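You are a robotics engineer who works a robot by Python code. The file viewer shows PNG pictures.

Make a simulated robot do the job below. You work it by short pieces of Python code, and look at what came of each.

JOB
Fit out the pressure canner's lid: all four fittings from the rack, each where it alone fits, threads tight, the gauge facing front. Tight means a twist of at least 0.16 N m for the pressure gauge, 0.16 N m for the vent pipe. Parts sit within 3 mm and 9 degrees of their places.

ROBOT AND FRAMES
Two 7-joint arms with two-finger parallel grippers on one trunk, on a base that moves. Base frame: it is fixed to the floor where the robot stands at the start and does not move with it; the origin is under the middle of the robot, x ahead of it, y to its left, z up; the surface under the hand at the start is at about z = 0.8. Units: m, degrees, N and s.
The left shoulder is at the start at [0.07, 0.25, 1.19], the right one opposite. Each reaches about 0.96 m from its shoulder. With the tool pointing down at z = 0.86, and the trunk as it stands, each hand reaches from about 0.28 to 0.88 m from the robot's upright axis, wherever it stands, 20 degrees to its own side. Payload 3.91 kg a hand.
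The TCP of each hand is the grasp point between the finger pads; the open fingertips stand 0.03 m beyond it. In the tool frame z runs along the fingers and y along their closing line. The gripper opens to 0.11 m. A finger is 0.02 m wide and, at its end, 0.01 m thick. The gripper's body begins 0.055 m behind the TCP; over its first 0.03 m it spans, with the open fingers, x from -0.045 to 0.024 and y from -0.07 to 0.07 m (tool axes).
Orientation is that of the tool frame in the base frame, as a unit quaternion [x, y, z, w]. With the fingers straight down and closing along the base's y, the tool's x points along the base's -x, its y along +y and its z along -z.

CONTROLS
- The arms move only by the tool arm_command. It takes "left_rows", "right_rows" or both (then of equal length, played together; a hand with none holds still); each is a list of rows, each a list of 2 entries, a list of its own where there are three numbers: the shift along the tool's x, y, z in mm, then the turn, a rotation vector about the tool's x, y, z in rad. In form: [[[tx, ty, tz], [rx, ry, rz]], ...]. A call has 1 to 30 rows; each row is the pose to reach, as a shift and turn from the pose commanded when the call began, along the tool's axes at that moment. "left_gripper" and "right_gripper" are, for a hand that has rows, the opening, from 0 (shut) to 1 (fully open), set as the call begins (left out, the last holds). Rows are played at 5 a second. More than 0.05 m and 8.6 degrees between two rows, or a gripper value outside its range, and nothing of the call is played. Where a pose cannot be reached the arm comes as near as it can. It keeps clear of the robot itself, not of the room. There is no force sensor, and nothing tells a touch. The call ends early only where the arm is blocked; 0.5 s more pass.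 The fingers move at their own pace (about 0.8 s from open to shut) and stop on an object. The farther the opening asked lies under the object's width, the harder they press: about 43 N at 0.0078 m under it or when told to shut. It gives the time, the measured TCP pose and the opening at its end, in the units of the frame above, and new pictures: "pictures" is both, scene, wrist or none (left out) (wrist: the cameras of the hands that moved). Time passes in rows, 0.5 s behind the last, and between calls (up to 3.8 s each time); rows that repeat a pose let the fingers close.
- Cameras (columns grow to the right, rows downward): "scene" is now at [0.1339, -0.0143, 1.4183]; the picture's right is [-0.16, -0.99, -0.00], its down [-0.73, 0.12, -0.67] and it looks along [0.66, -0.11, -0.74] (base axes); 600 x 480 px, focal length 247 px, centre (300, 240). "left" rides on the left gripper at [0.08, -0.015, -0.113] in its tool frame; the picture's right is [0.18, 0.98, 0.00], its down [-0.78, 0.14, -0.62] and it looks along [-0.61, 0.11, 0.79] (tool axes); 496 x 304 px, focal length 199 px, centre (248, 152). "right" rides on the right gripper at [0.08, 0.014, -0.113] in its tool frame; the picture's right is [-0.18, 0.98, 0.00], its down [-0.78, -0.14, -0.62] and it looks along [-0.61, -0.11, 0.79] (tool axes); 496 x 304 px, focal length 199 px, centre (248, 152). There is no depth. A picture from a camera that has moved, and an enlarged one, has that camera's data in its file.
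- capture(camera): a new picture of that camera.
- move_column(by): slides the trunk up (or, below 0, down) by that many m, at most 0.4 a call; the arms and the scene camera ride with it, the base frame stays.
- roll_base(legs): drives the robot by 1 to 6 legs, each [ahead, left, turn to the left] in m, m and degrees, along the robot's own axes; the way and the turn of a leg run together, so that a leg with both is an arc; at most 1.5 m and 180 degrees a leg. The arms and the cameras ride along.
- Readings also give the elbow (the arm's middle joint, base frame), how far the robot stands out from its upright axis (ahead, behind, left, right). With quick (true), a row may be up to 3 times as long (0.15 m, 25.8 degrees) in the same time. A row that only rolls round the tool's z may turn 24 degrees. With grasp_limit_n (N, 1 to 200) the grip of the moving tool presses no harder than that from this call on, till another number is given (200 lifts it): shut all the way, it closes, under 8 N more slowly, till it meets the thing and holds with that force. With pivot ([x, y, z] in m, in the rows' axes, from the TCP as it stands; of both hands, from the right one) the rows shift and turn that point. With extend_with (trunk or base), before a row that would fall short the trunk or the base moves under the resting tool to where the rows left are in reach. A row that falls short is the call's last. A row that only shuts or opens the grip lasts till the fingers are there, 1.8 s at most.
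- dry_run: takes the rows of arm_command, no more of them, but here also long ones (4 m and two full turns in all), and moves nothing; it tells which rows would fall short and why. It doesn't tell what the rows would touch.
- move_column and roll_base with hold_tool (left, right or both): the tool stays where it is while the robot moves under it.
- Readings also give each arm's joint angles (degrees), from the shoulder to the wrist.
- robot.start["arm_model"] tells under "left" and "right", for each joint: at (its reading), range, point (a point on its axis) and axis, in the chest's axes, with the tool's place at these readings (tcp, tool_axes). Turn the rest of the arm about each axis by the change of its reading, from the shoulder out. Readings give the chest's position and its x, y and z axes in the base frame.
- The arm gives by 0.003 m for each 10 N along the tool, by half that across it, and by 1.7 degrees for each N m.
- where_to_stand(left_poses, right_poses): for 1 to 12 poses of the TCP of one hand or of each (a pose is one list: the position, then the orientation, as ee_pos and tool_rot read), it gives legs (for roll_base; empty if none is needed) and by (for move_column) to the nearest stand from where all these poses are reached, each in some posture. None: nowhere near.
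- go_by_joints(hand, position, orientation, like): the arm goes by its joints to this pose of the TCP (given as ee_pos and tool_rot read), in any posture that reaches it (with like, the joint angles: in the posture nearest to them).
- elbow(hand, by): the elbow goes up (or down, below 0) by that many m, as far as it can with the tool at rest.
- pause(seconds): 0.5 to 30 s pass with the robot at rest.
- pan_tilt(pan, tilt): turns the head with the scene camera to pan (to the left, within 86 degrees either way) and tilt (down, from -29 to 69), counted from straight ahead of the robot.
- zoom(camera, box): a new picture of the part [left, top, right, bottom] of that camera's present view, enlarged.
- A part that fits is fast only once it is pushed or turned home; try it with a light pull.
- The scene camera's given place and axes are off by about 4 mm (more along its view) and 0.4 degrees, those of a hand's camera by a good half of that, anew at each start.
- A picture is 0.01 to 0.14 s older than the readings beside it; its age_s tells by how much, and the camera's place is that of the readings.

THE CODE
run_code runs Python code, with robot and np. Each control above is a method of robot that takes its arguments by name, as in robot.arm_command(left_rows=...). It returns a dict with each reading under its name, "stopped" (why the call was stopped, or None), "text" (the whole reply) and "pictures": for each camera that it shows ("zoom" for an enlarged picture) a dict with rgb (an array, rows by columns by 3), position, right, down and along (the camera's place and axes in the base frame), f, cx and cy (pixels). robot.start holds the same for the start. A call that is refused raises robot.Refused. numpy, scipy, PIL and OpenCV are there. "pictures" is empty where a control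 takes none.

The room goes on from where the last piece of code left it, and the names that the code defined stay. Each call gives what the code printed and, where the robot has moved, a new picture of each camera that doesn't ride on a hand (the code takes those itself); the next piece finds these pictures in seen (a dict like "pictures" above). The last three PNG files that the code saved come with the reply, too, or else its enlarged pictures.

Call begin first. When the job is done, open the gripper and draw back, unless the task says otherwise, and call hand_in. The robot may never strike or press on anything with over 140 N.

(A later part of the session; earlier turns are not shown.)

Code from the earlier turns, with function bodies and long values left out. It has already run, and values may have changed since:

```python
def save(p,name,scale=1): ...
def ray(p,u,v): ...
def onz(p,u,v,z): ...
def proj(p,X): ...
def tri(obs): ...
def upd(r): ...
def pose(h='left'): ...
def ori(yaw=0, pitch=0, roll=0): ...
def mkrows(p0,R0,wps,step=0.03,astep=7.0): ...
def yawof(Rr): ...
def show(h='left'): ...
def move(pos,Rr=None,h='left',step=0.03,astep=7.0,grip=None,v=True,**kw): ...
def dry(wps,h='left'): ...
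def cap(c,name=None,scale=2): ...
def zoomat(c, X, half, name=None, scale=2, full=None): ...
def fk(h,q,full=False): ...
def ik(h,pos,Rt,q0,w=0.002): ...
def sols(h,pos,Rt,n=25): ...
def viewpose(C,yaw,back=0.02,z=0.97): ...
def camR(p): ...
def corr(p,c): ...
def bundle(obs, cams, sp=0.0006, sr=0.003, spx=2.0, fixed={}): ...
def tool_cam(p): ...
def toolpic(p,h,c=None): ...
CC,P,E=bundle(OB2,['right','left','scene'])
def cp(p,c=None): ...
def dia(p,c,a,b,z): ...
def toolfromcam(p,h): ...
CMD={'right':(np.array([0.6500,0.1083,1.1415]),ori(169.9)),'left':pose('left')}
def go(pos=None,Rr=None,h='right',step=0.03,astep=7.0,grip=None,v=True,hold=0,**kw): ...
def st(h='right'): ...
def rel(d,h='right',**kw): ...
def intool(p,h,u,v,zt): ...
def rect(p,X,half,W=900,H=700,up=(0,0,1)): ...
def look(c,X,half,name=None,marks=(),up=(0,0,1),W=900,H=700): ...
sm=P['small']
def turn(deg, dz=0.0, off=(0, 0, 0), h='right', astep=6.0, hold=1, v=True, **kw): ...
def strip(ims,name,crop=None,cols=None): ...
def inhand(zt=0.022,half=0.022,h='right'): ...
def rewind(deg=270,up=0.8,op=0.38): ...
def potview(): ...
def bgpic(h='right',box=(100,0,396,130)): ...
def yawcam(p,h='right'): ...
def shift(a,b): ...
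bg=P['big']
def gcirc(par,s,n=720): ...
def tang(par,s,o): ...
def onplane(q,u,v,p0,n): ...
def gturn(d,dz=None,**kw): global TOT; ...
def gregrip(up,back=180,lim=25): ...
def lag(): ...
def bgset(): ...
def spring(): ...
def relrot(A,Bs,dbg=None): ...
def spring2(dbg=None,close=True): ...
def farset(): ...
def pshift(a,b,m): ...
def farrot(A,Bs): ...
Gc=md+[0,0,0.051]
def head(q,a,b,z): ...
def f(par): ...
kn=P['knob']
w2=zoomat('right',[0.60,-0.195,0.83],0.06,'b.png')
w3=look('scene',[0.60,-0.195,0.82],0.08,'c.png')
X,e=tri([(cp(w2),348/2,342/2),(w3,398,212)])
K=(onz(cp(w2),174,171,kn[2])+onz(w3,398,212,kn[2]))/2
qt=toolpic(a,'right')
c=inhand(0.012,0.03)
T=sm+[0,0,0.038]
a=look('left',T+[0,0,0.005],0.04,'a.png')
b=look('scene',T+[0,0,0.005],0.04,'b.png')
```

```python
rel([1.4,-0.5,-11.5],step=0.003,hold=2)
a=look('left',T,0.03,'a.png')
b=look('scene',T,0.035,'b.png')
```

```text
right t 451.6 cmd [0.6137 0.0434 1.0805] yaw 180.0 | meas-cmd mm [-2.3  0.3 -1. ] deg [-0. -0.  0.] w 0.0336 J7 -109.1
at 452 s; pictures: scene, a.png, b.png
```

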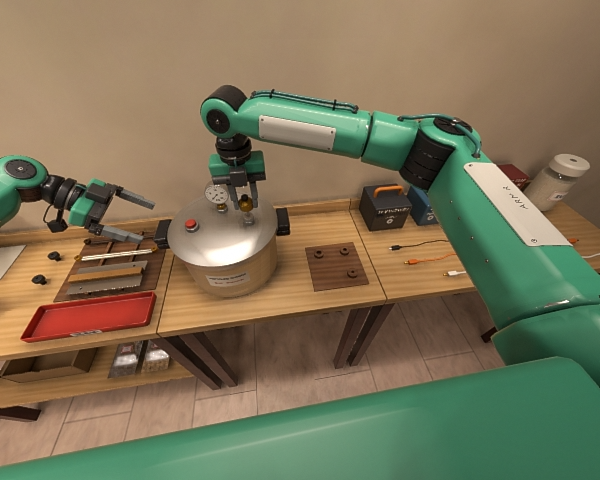

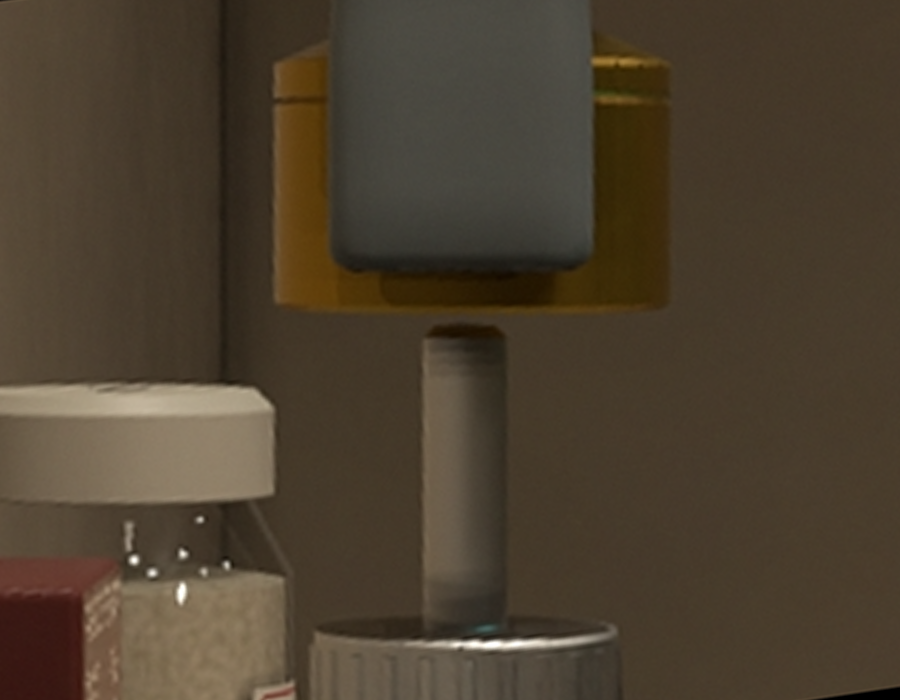

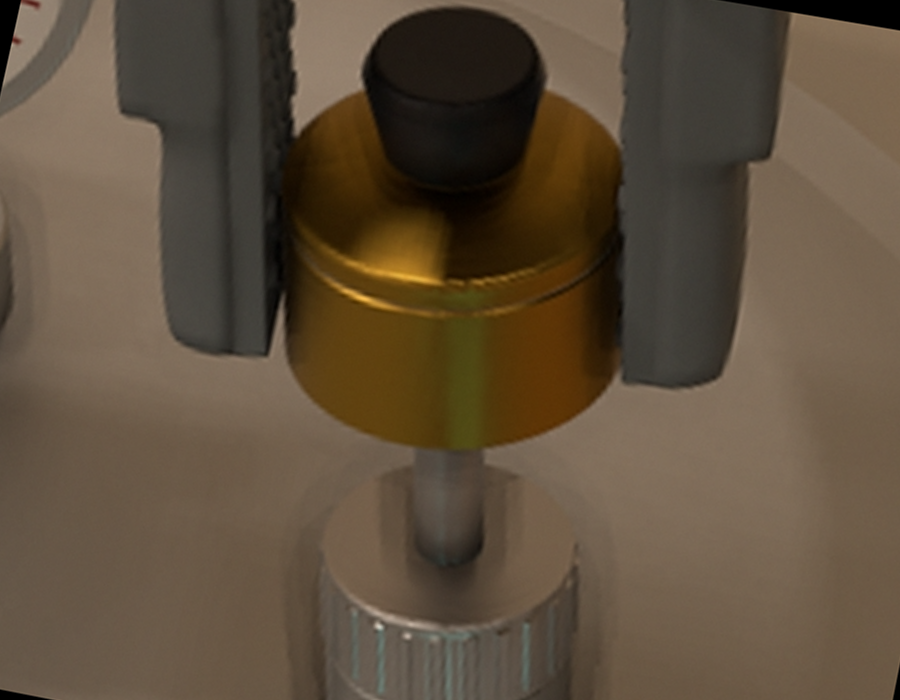

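```python
rel([0.4,0.3,-1],hold=1)
L=[look('left',T+[0,0,-0.005],0.035)]
for k in range(3):
    rel([0,0,-5],step=0.0012,hold=1)
    L.append(look('left',T+[0,0,-0.005],0.035))
    if (pose('right')[0]-CMD['right'][0])[2]>0.002: break
strip(L,'a.png',(250,0,690,700))
```

```text
right t 452.4 cmd [0.6141 0.0437 1.0795] yaw 180.0 | meas-cmd mm [-1.   1.  -0.2] deg [-0. -0.  0.] w 0.0336 J7 -109.2
right t 453.6 cmd [0.6141 0.0437 1.0745] yaw 180.0 | meas-cmd mm [-0.1  0.8  0.7] deg [ 0.11 -0.    0.11] w 0.0336 J7 -109.3
right t 454.9 cmd [0.6141 0.0437 1.0695] yaw 180.0 | meas-cmd mm [-0.8 -0.  -0. ] deg [-0.   -0.    0.11] w 0.0336 J7 -109.3
right t 456.3 cmd [0.6141 0.0437 1.0645] yaw 180.0 | meas-cmd mm [0.  1.4 0.3] deg [-0. -0.  0.] w 0.0336 J7 -109.3
at 456 s; pictures: scene, a.png
```

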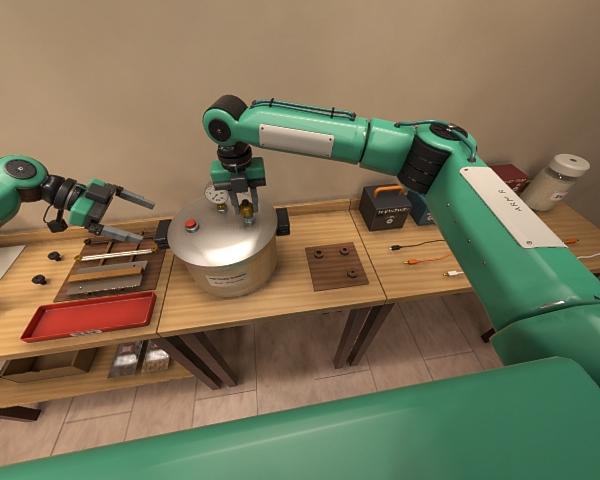

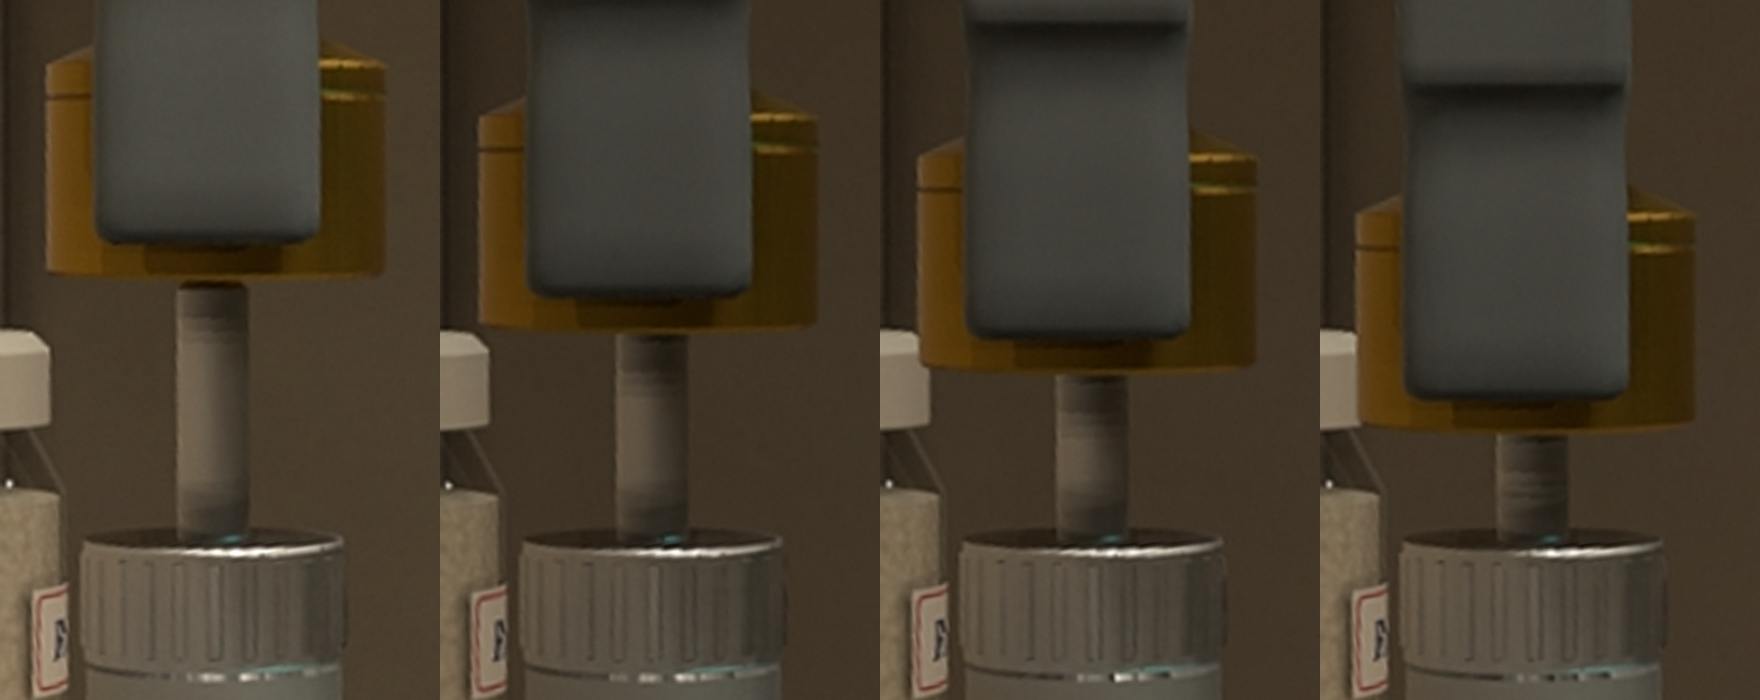

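```python
L=[]
for k in range(4):
    rel([-0.15 if k<2 else 0,0,-2.2],step=0.001,hold=1)
    L.append(look('left',T+[0,0,-0.005],0.035))
    if (pose('right')[0]-CMD['right'][0])[2]>0.0025: break
strip(L,'a.png',(250,100,690,700))
```

```text
right t 457.2 cmd [0.6139 0.0437 1.0623] yaw 180.0 | meas-cmd mm [-1.  -0.3 -0.1] deg [-0. -0.  0.] w 0.0336 J7 -109.3
right t 458.3 cmd [0.6138 0.0437 1.0601] yaw 180.0 | meas-cmd mm [-0.4  0.3  0.5] deg [ 0.11 -0.    0.  ] w 0.0336 J7 -109.2
right t 459.1 cmd [0.6138 0.0437 1.0579] yaw 180.0 | meas-cmd mm [-0.4  0.4  2.7] deg [-0. -0.  0.] w 0.0336 J7 -109.2
at 459 s; pictures: scene, a.png
```

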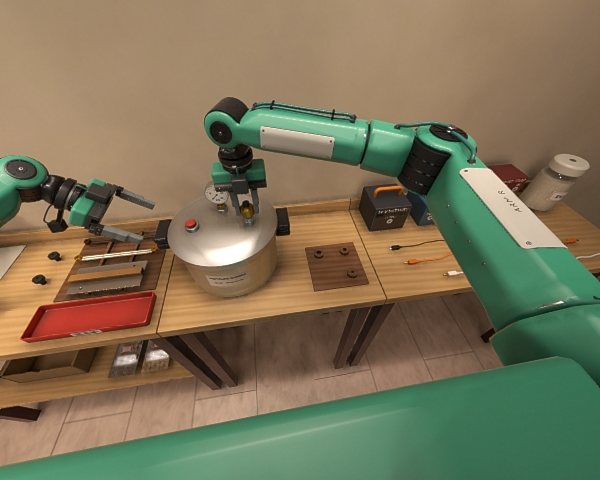

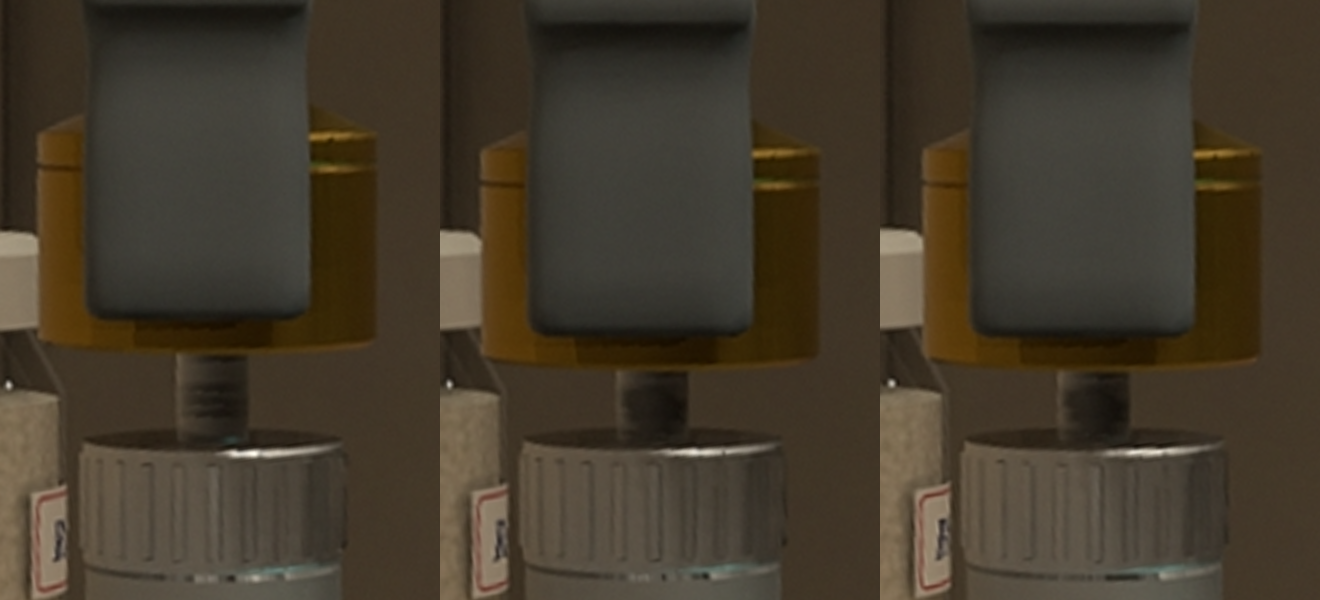

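```python
L=[L[-1]]
rel([0,0,-2.5],step=0.001,hold=1);L.append(look('left',T+[0,0,-0.005],0.035))
rel([0,0,-2.5],step=0.001,hold=1);L.append(look('left',T+[0,0,-0.005],0.035))
rel([0,0,7.0],step=0.002,hold=1)
go(grip=0.5,hold=4)
L.append(look('left',T+[0,0,-0.005],0.035))
strip(L,'a.png',(250,100,690,700))
rel([0,0,75],step=0.012,hold=1)
a=look('left',T+[0,0,-0.005],0.045,'b.png')
b=look('scene',T+[0,0,-0.005],0.045,'c.png')
```

```text
right t 460.0 cmd [0.6138 0.0437 1.0554] yaw 180.0 | meas-cmd mm [-0.4  0.4  5.1] deg [-0. -0.  0.] w 0.0336 J7 -109.3
right t 460.9 cmd [0.6138 0.0437 1.0529] yaw 180.0 | meas-cmd mm [-0.4  0.5  7.6] deg [ 0.11 -0.11 -0.11] w 0.0336 J7 -109.3
right t 462.0 cmd [0.6138 0.0437 1.0599] yaw 180.0 | meas-cmd mm [ 0.1 -0.   0.4] deg [0.11 0.11 0.  ] w 0.0336 J7 -109.4
right t 463.4 cmd [0.6138 0.0437 1.0599] yaw 180.0 | meas-cmd mm [ 0.8 -0.5 -0.2] deg [0.   0.23 0.  ] w 0.0557 J7 -109.4
right t 465.3 cmd [0.6138 0.0437 1.1349] yaw 180.0 | meas-cmd mm [0.  1.1 0.2] deg [0.   0.23 0.  ] w 0.0557 J7 -110.0
at 465 s; pictures: scene, a.png, b.png, c.png
```

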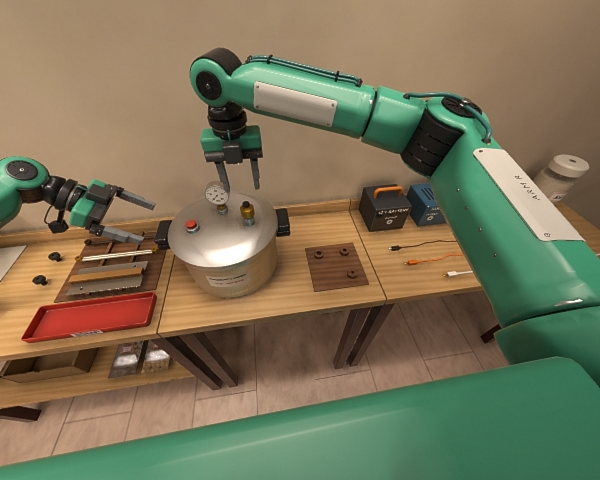

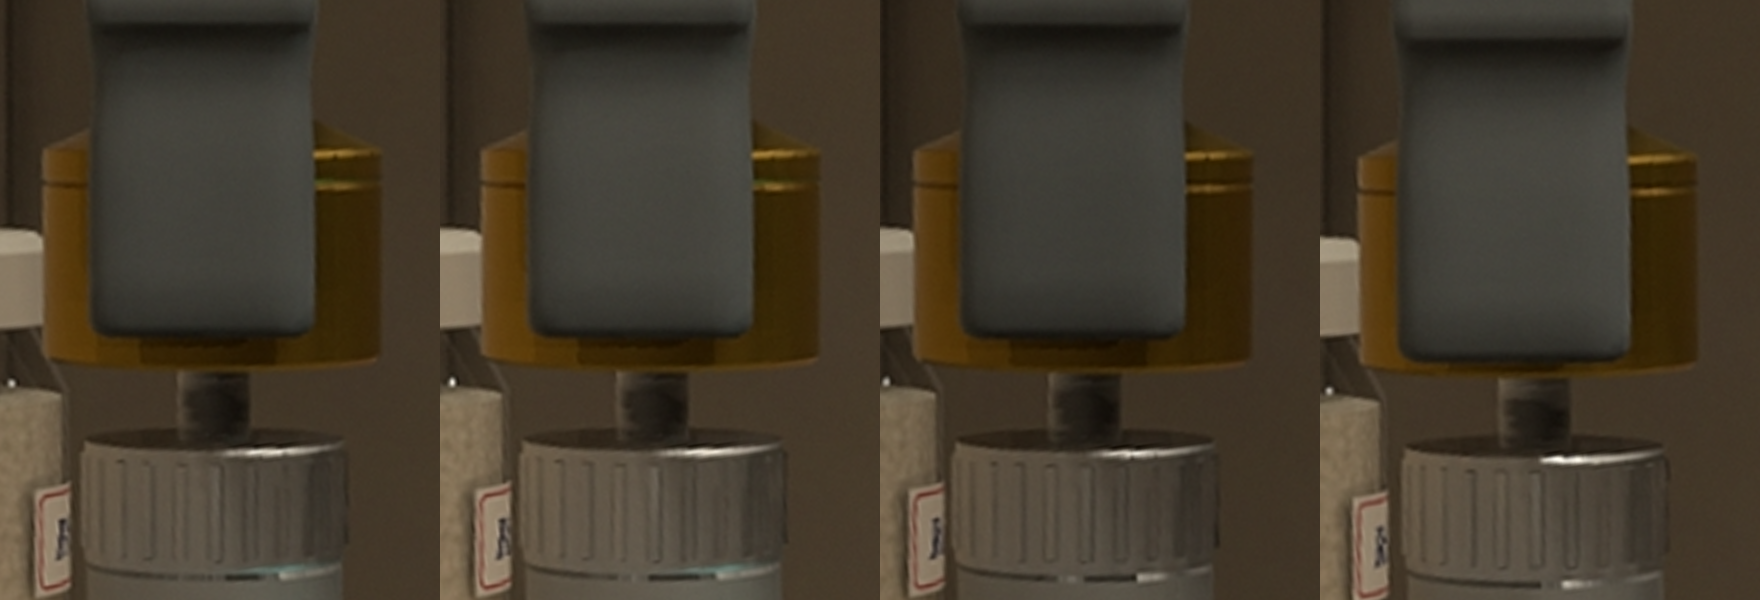

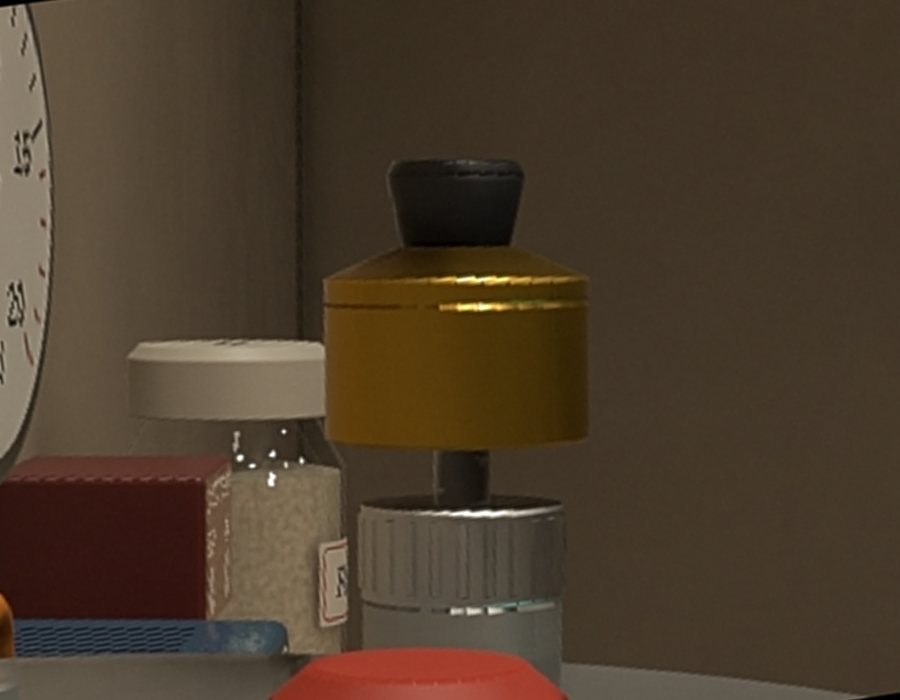

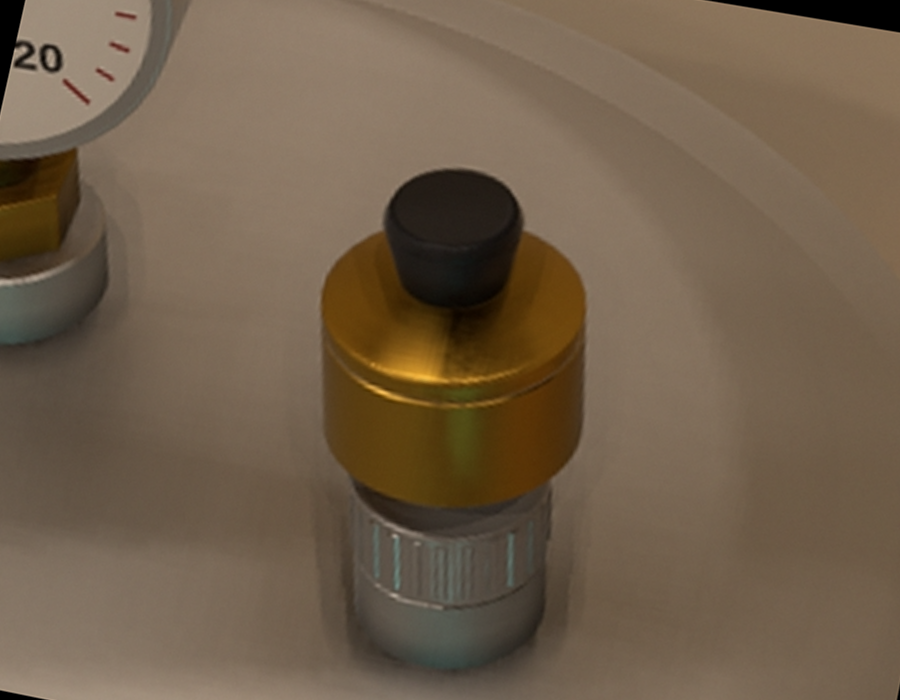

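```python
go([0.58,-0.02,1.20],ori(180),grip=1.0)
go([0.50,-0.33,1.20],ori(90))
lf_=look('left',[0.635,0.115,1.04],0.065,'b.png')
go([0.56,0.42,1.18],ori(-90,25),'left')
upd(robot.pause(seconds=5))
gp=look('scene',[0.6,0.115,0.99],0.14,'a.png',W=1200,H=900)
gs=look('scene',Gc,0.04,'c.png')
print('plug',onz(gp,*proj(gp,bg+[0,0,0.012]),1.0186))
```

```text
right t 466.6 cmd [ 0.58 -0.02  1.2 ] yaw 180.0 | meas-cmd mm [-1.3 -1.3  0.3] deg [ 0.23 -0.34  0.  ] w 0.1098 J7 -108.0
right t 470.1 cmd [ 0.5  -0.33  1.2 ] yaw 90.0 | meas-cmd mm [ 0.3 -0.8 -1.6] deg [ 0.24 -0.24  0.08] w 0.1098 J7 -38.6
left t 472.0 cmd [0.56 0.42 1.18] yaw -90.0 | meas-cmd mm [-2.2 -2.3  0.9] deg [ 0.17 -0.07  0.43] w 0.1101 J7 -59.5
plug [0.6129 0.1879 1.0186]
at 477 s; pictures: scene, b.png, a.png, c.png
```

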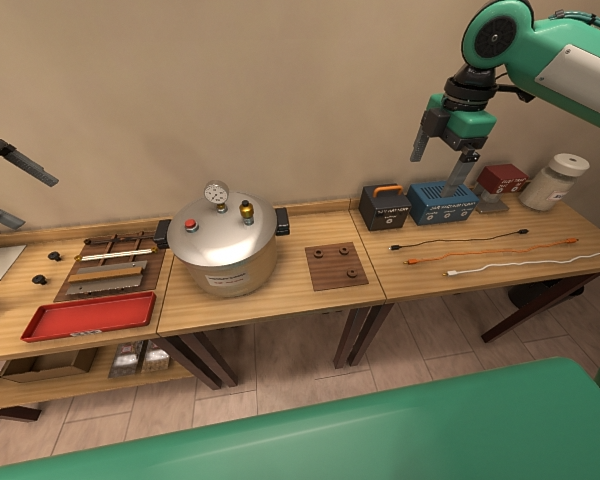

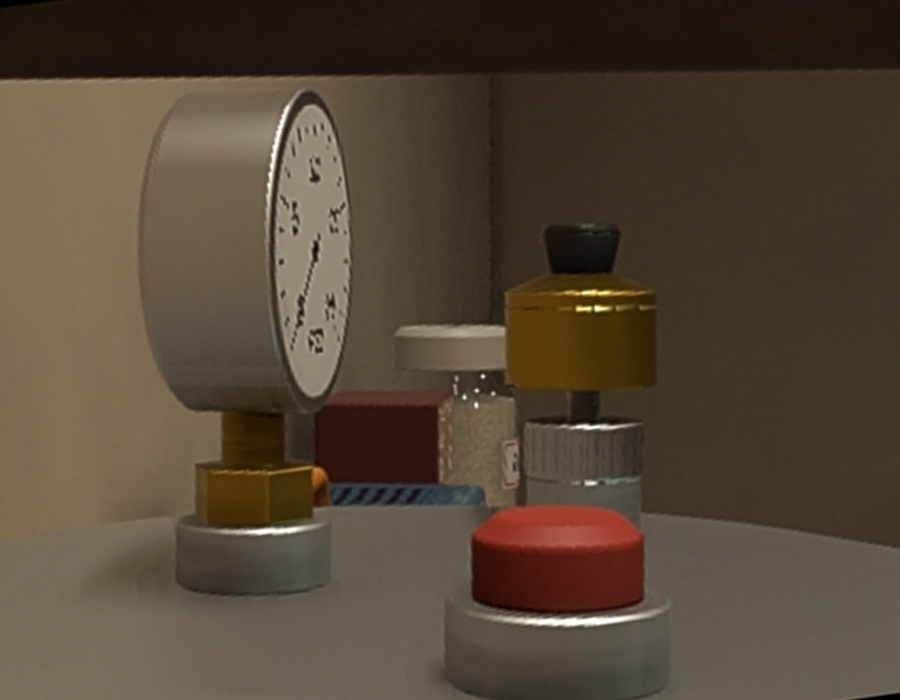

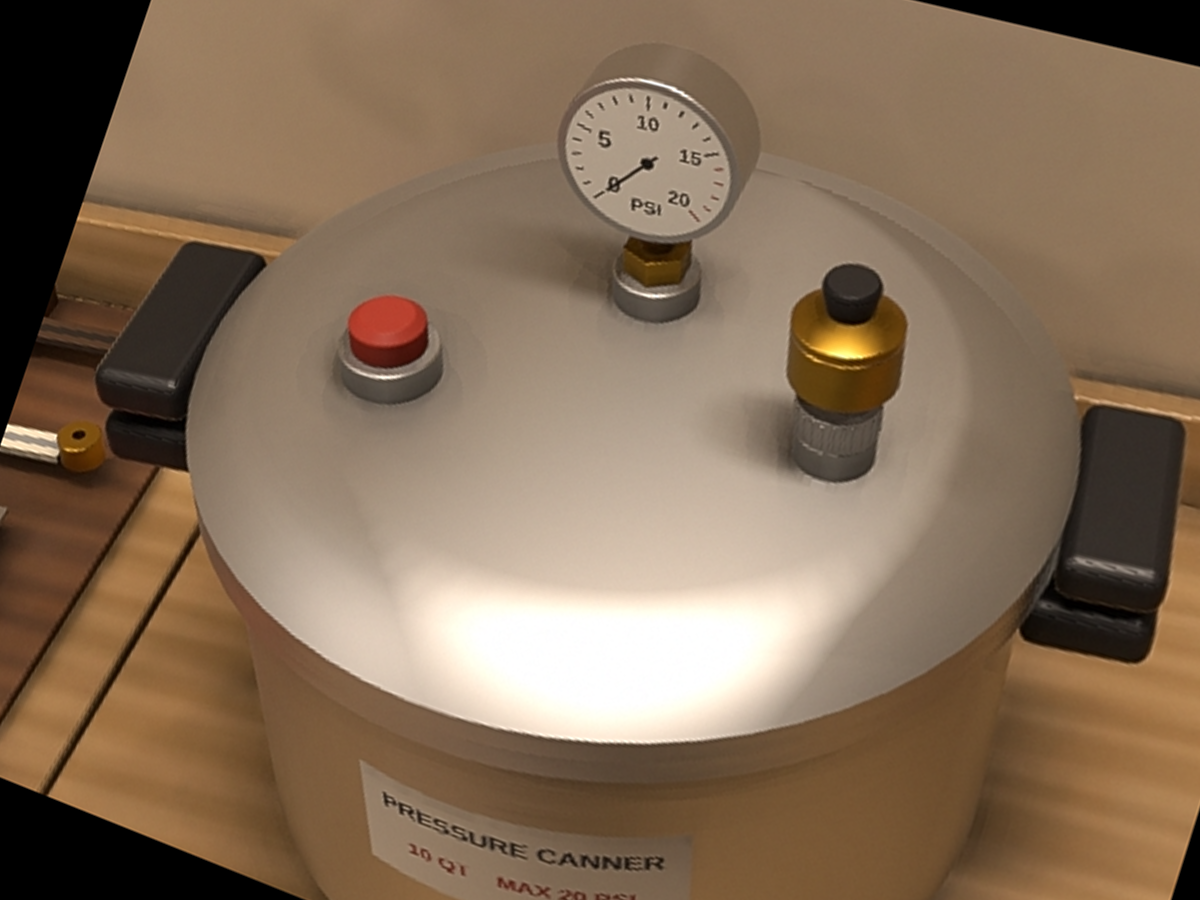

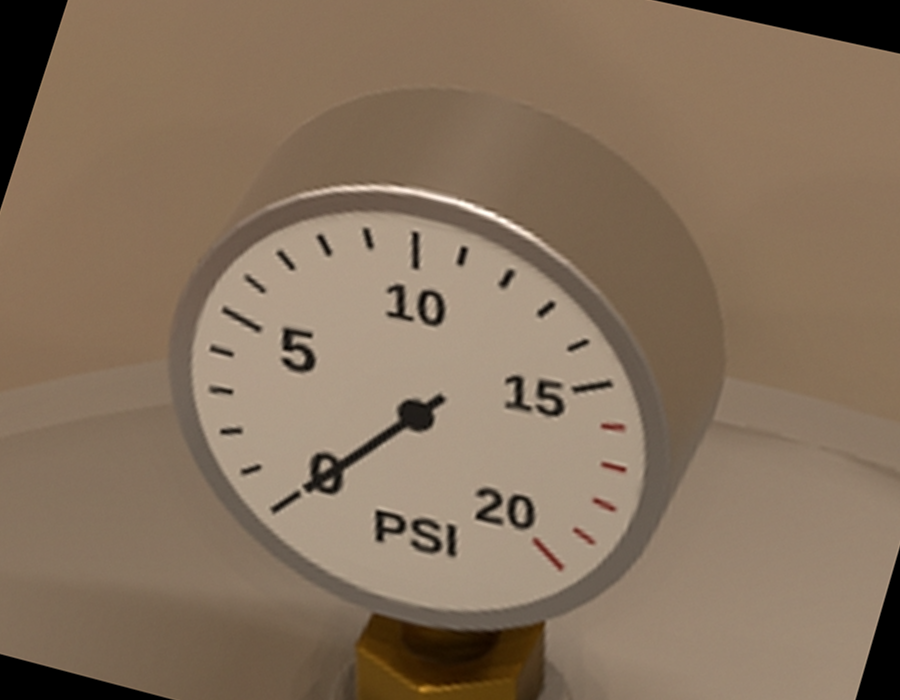

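Request:
hand_in()

```text
Handed in.
```

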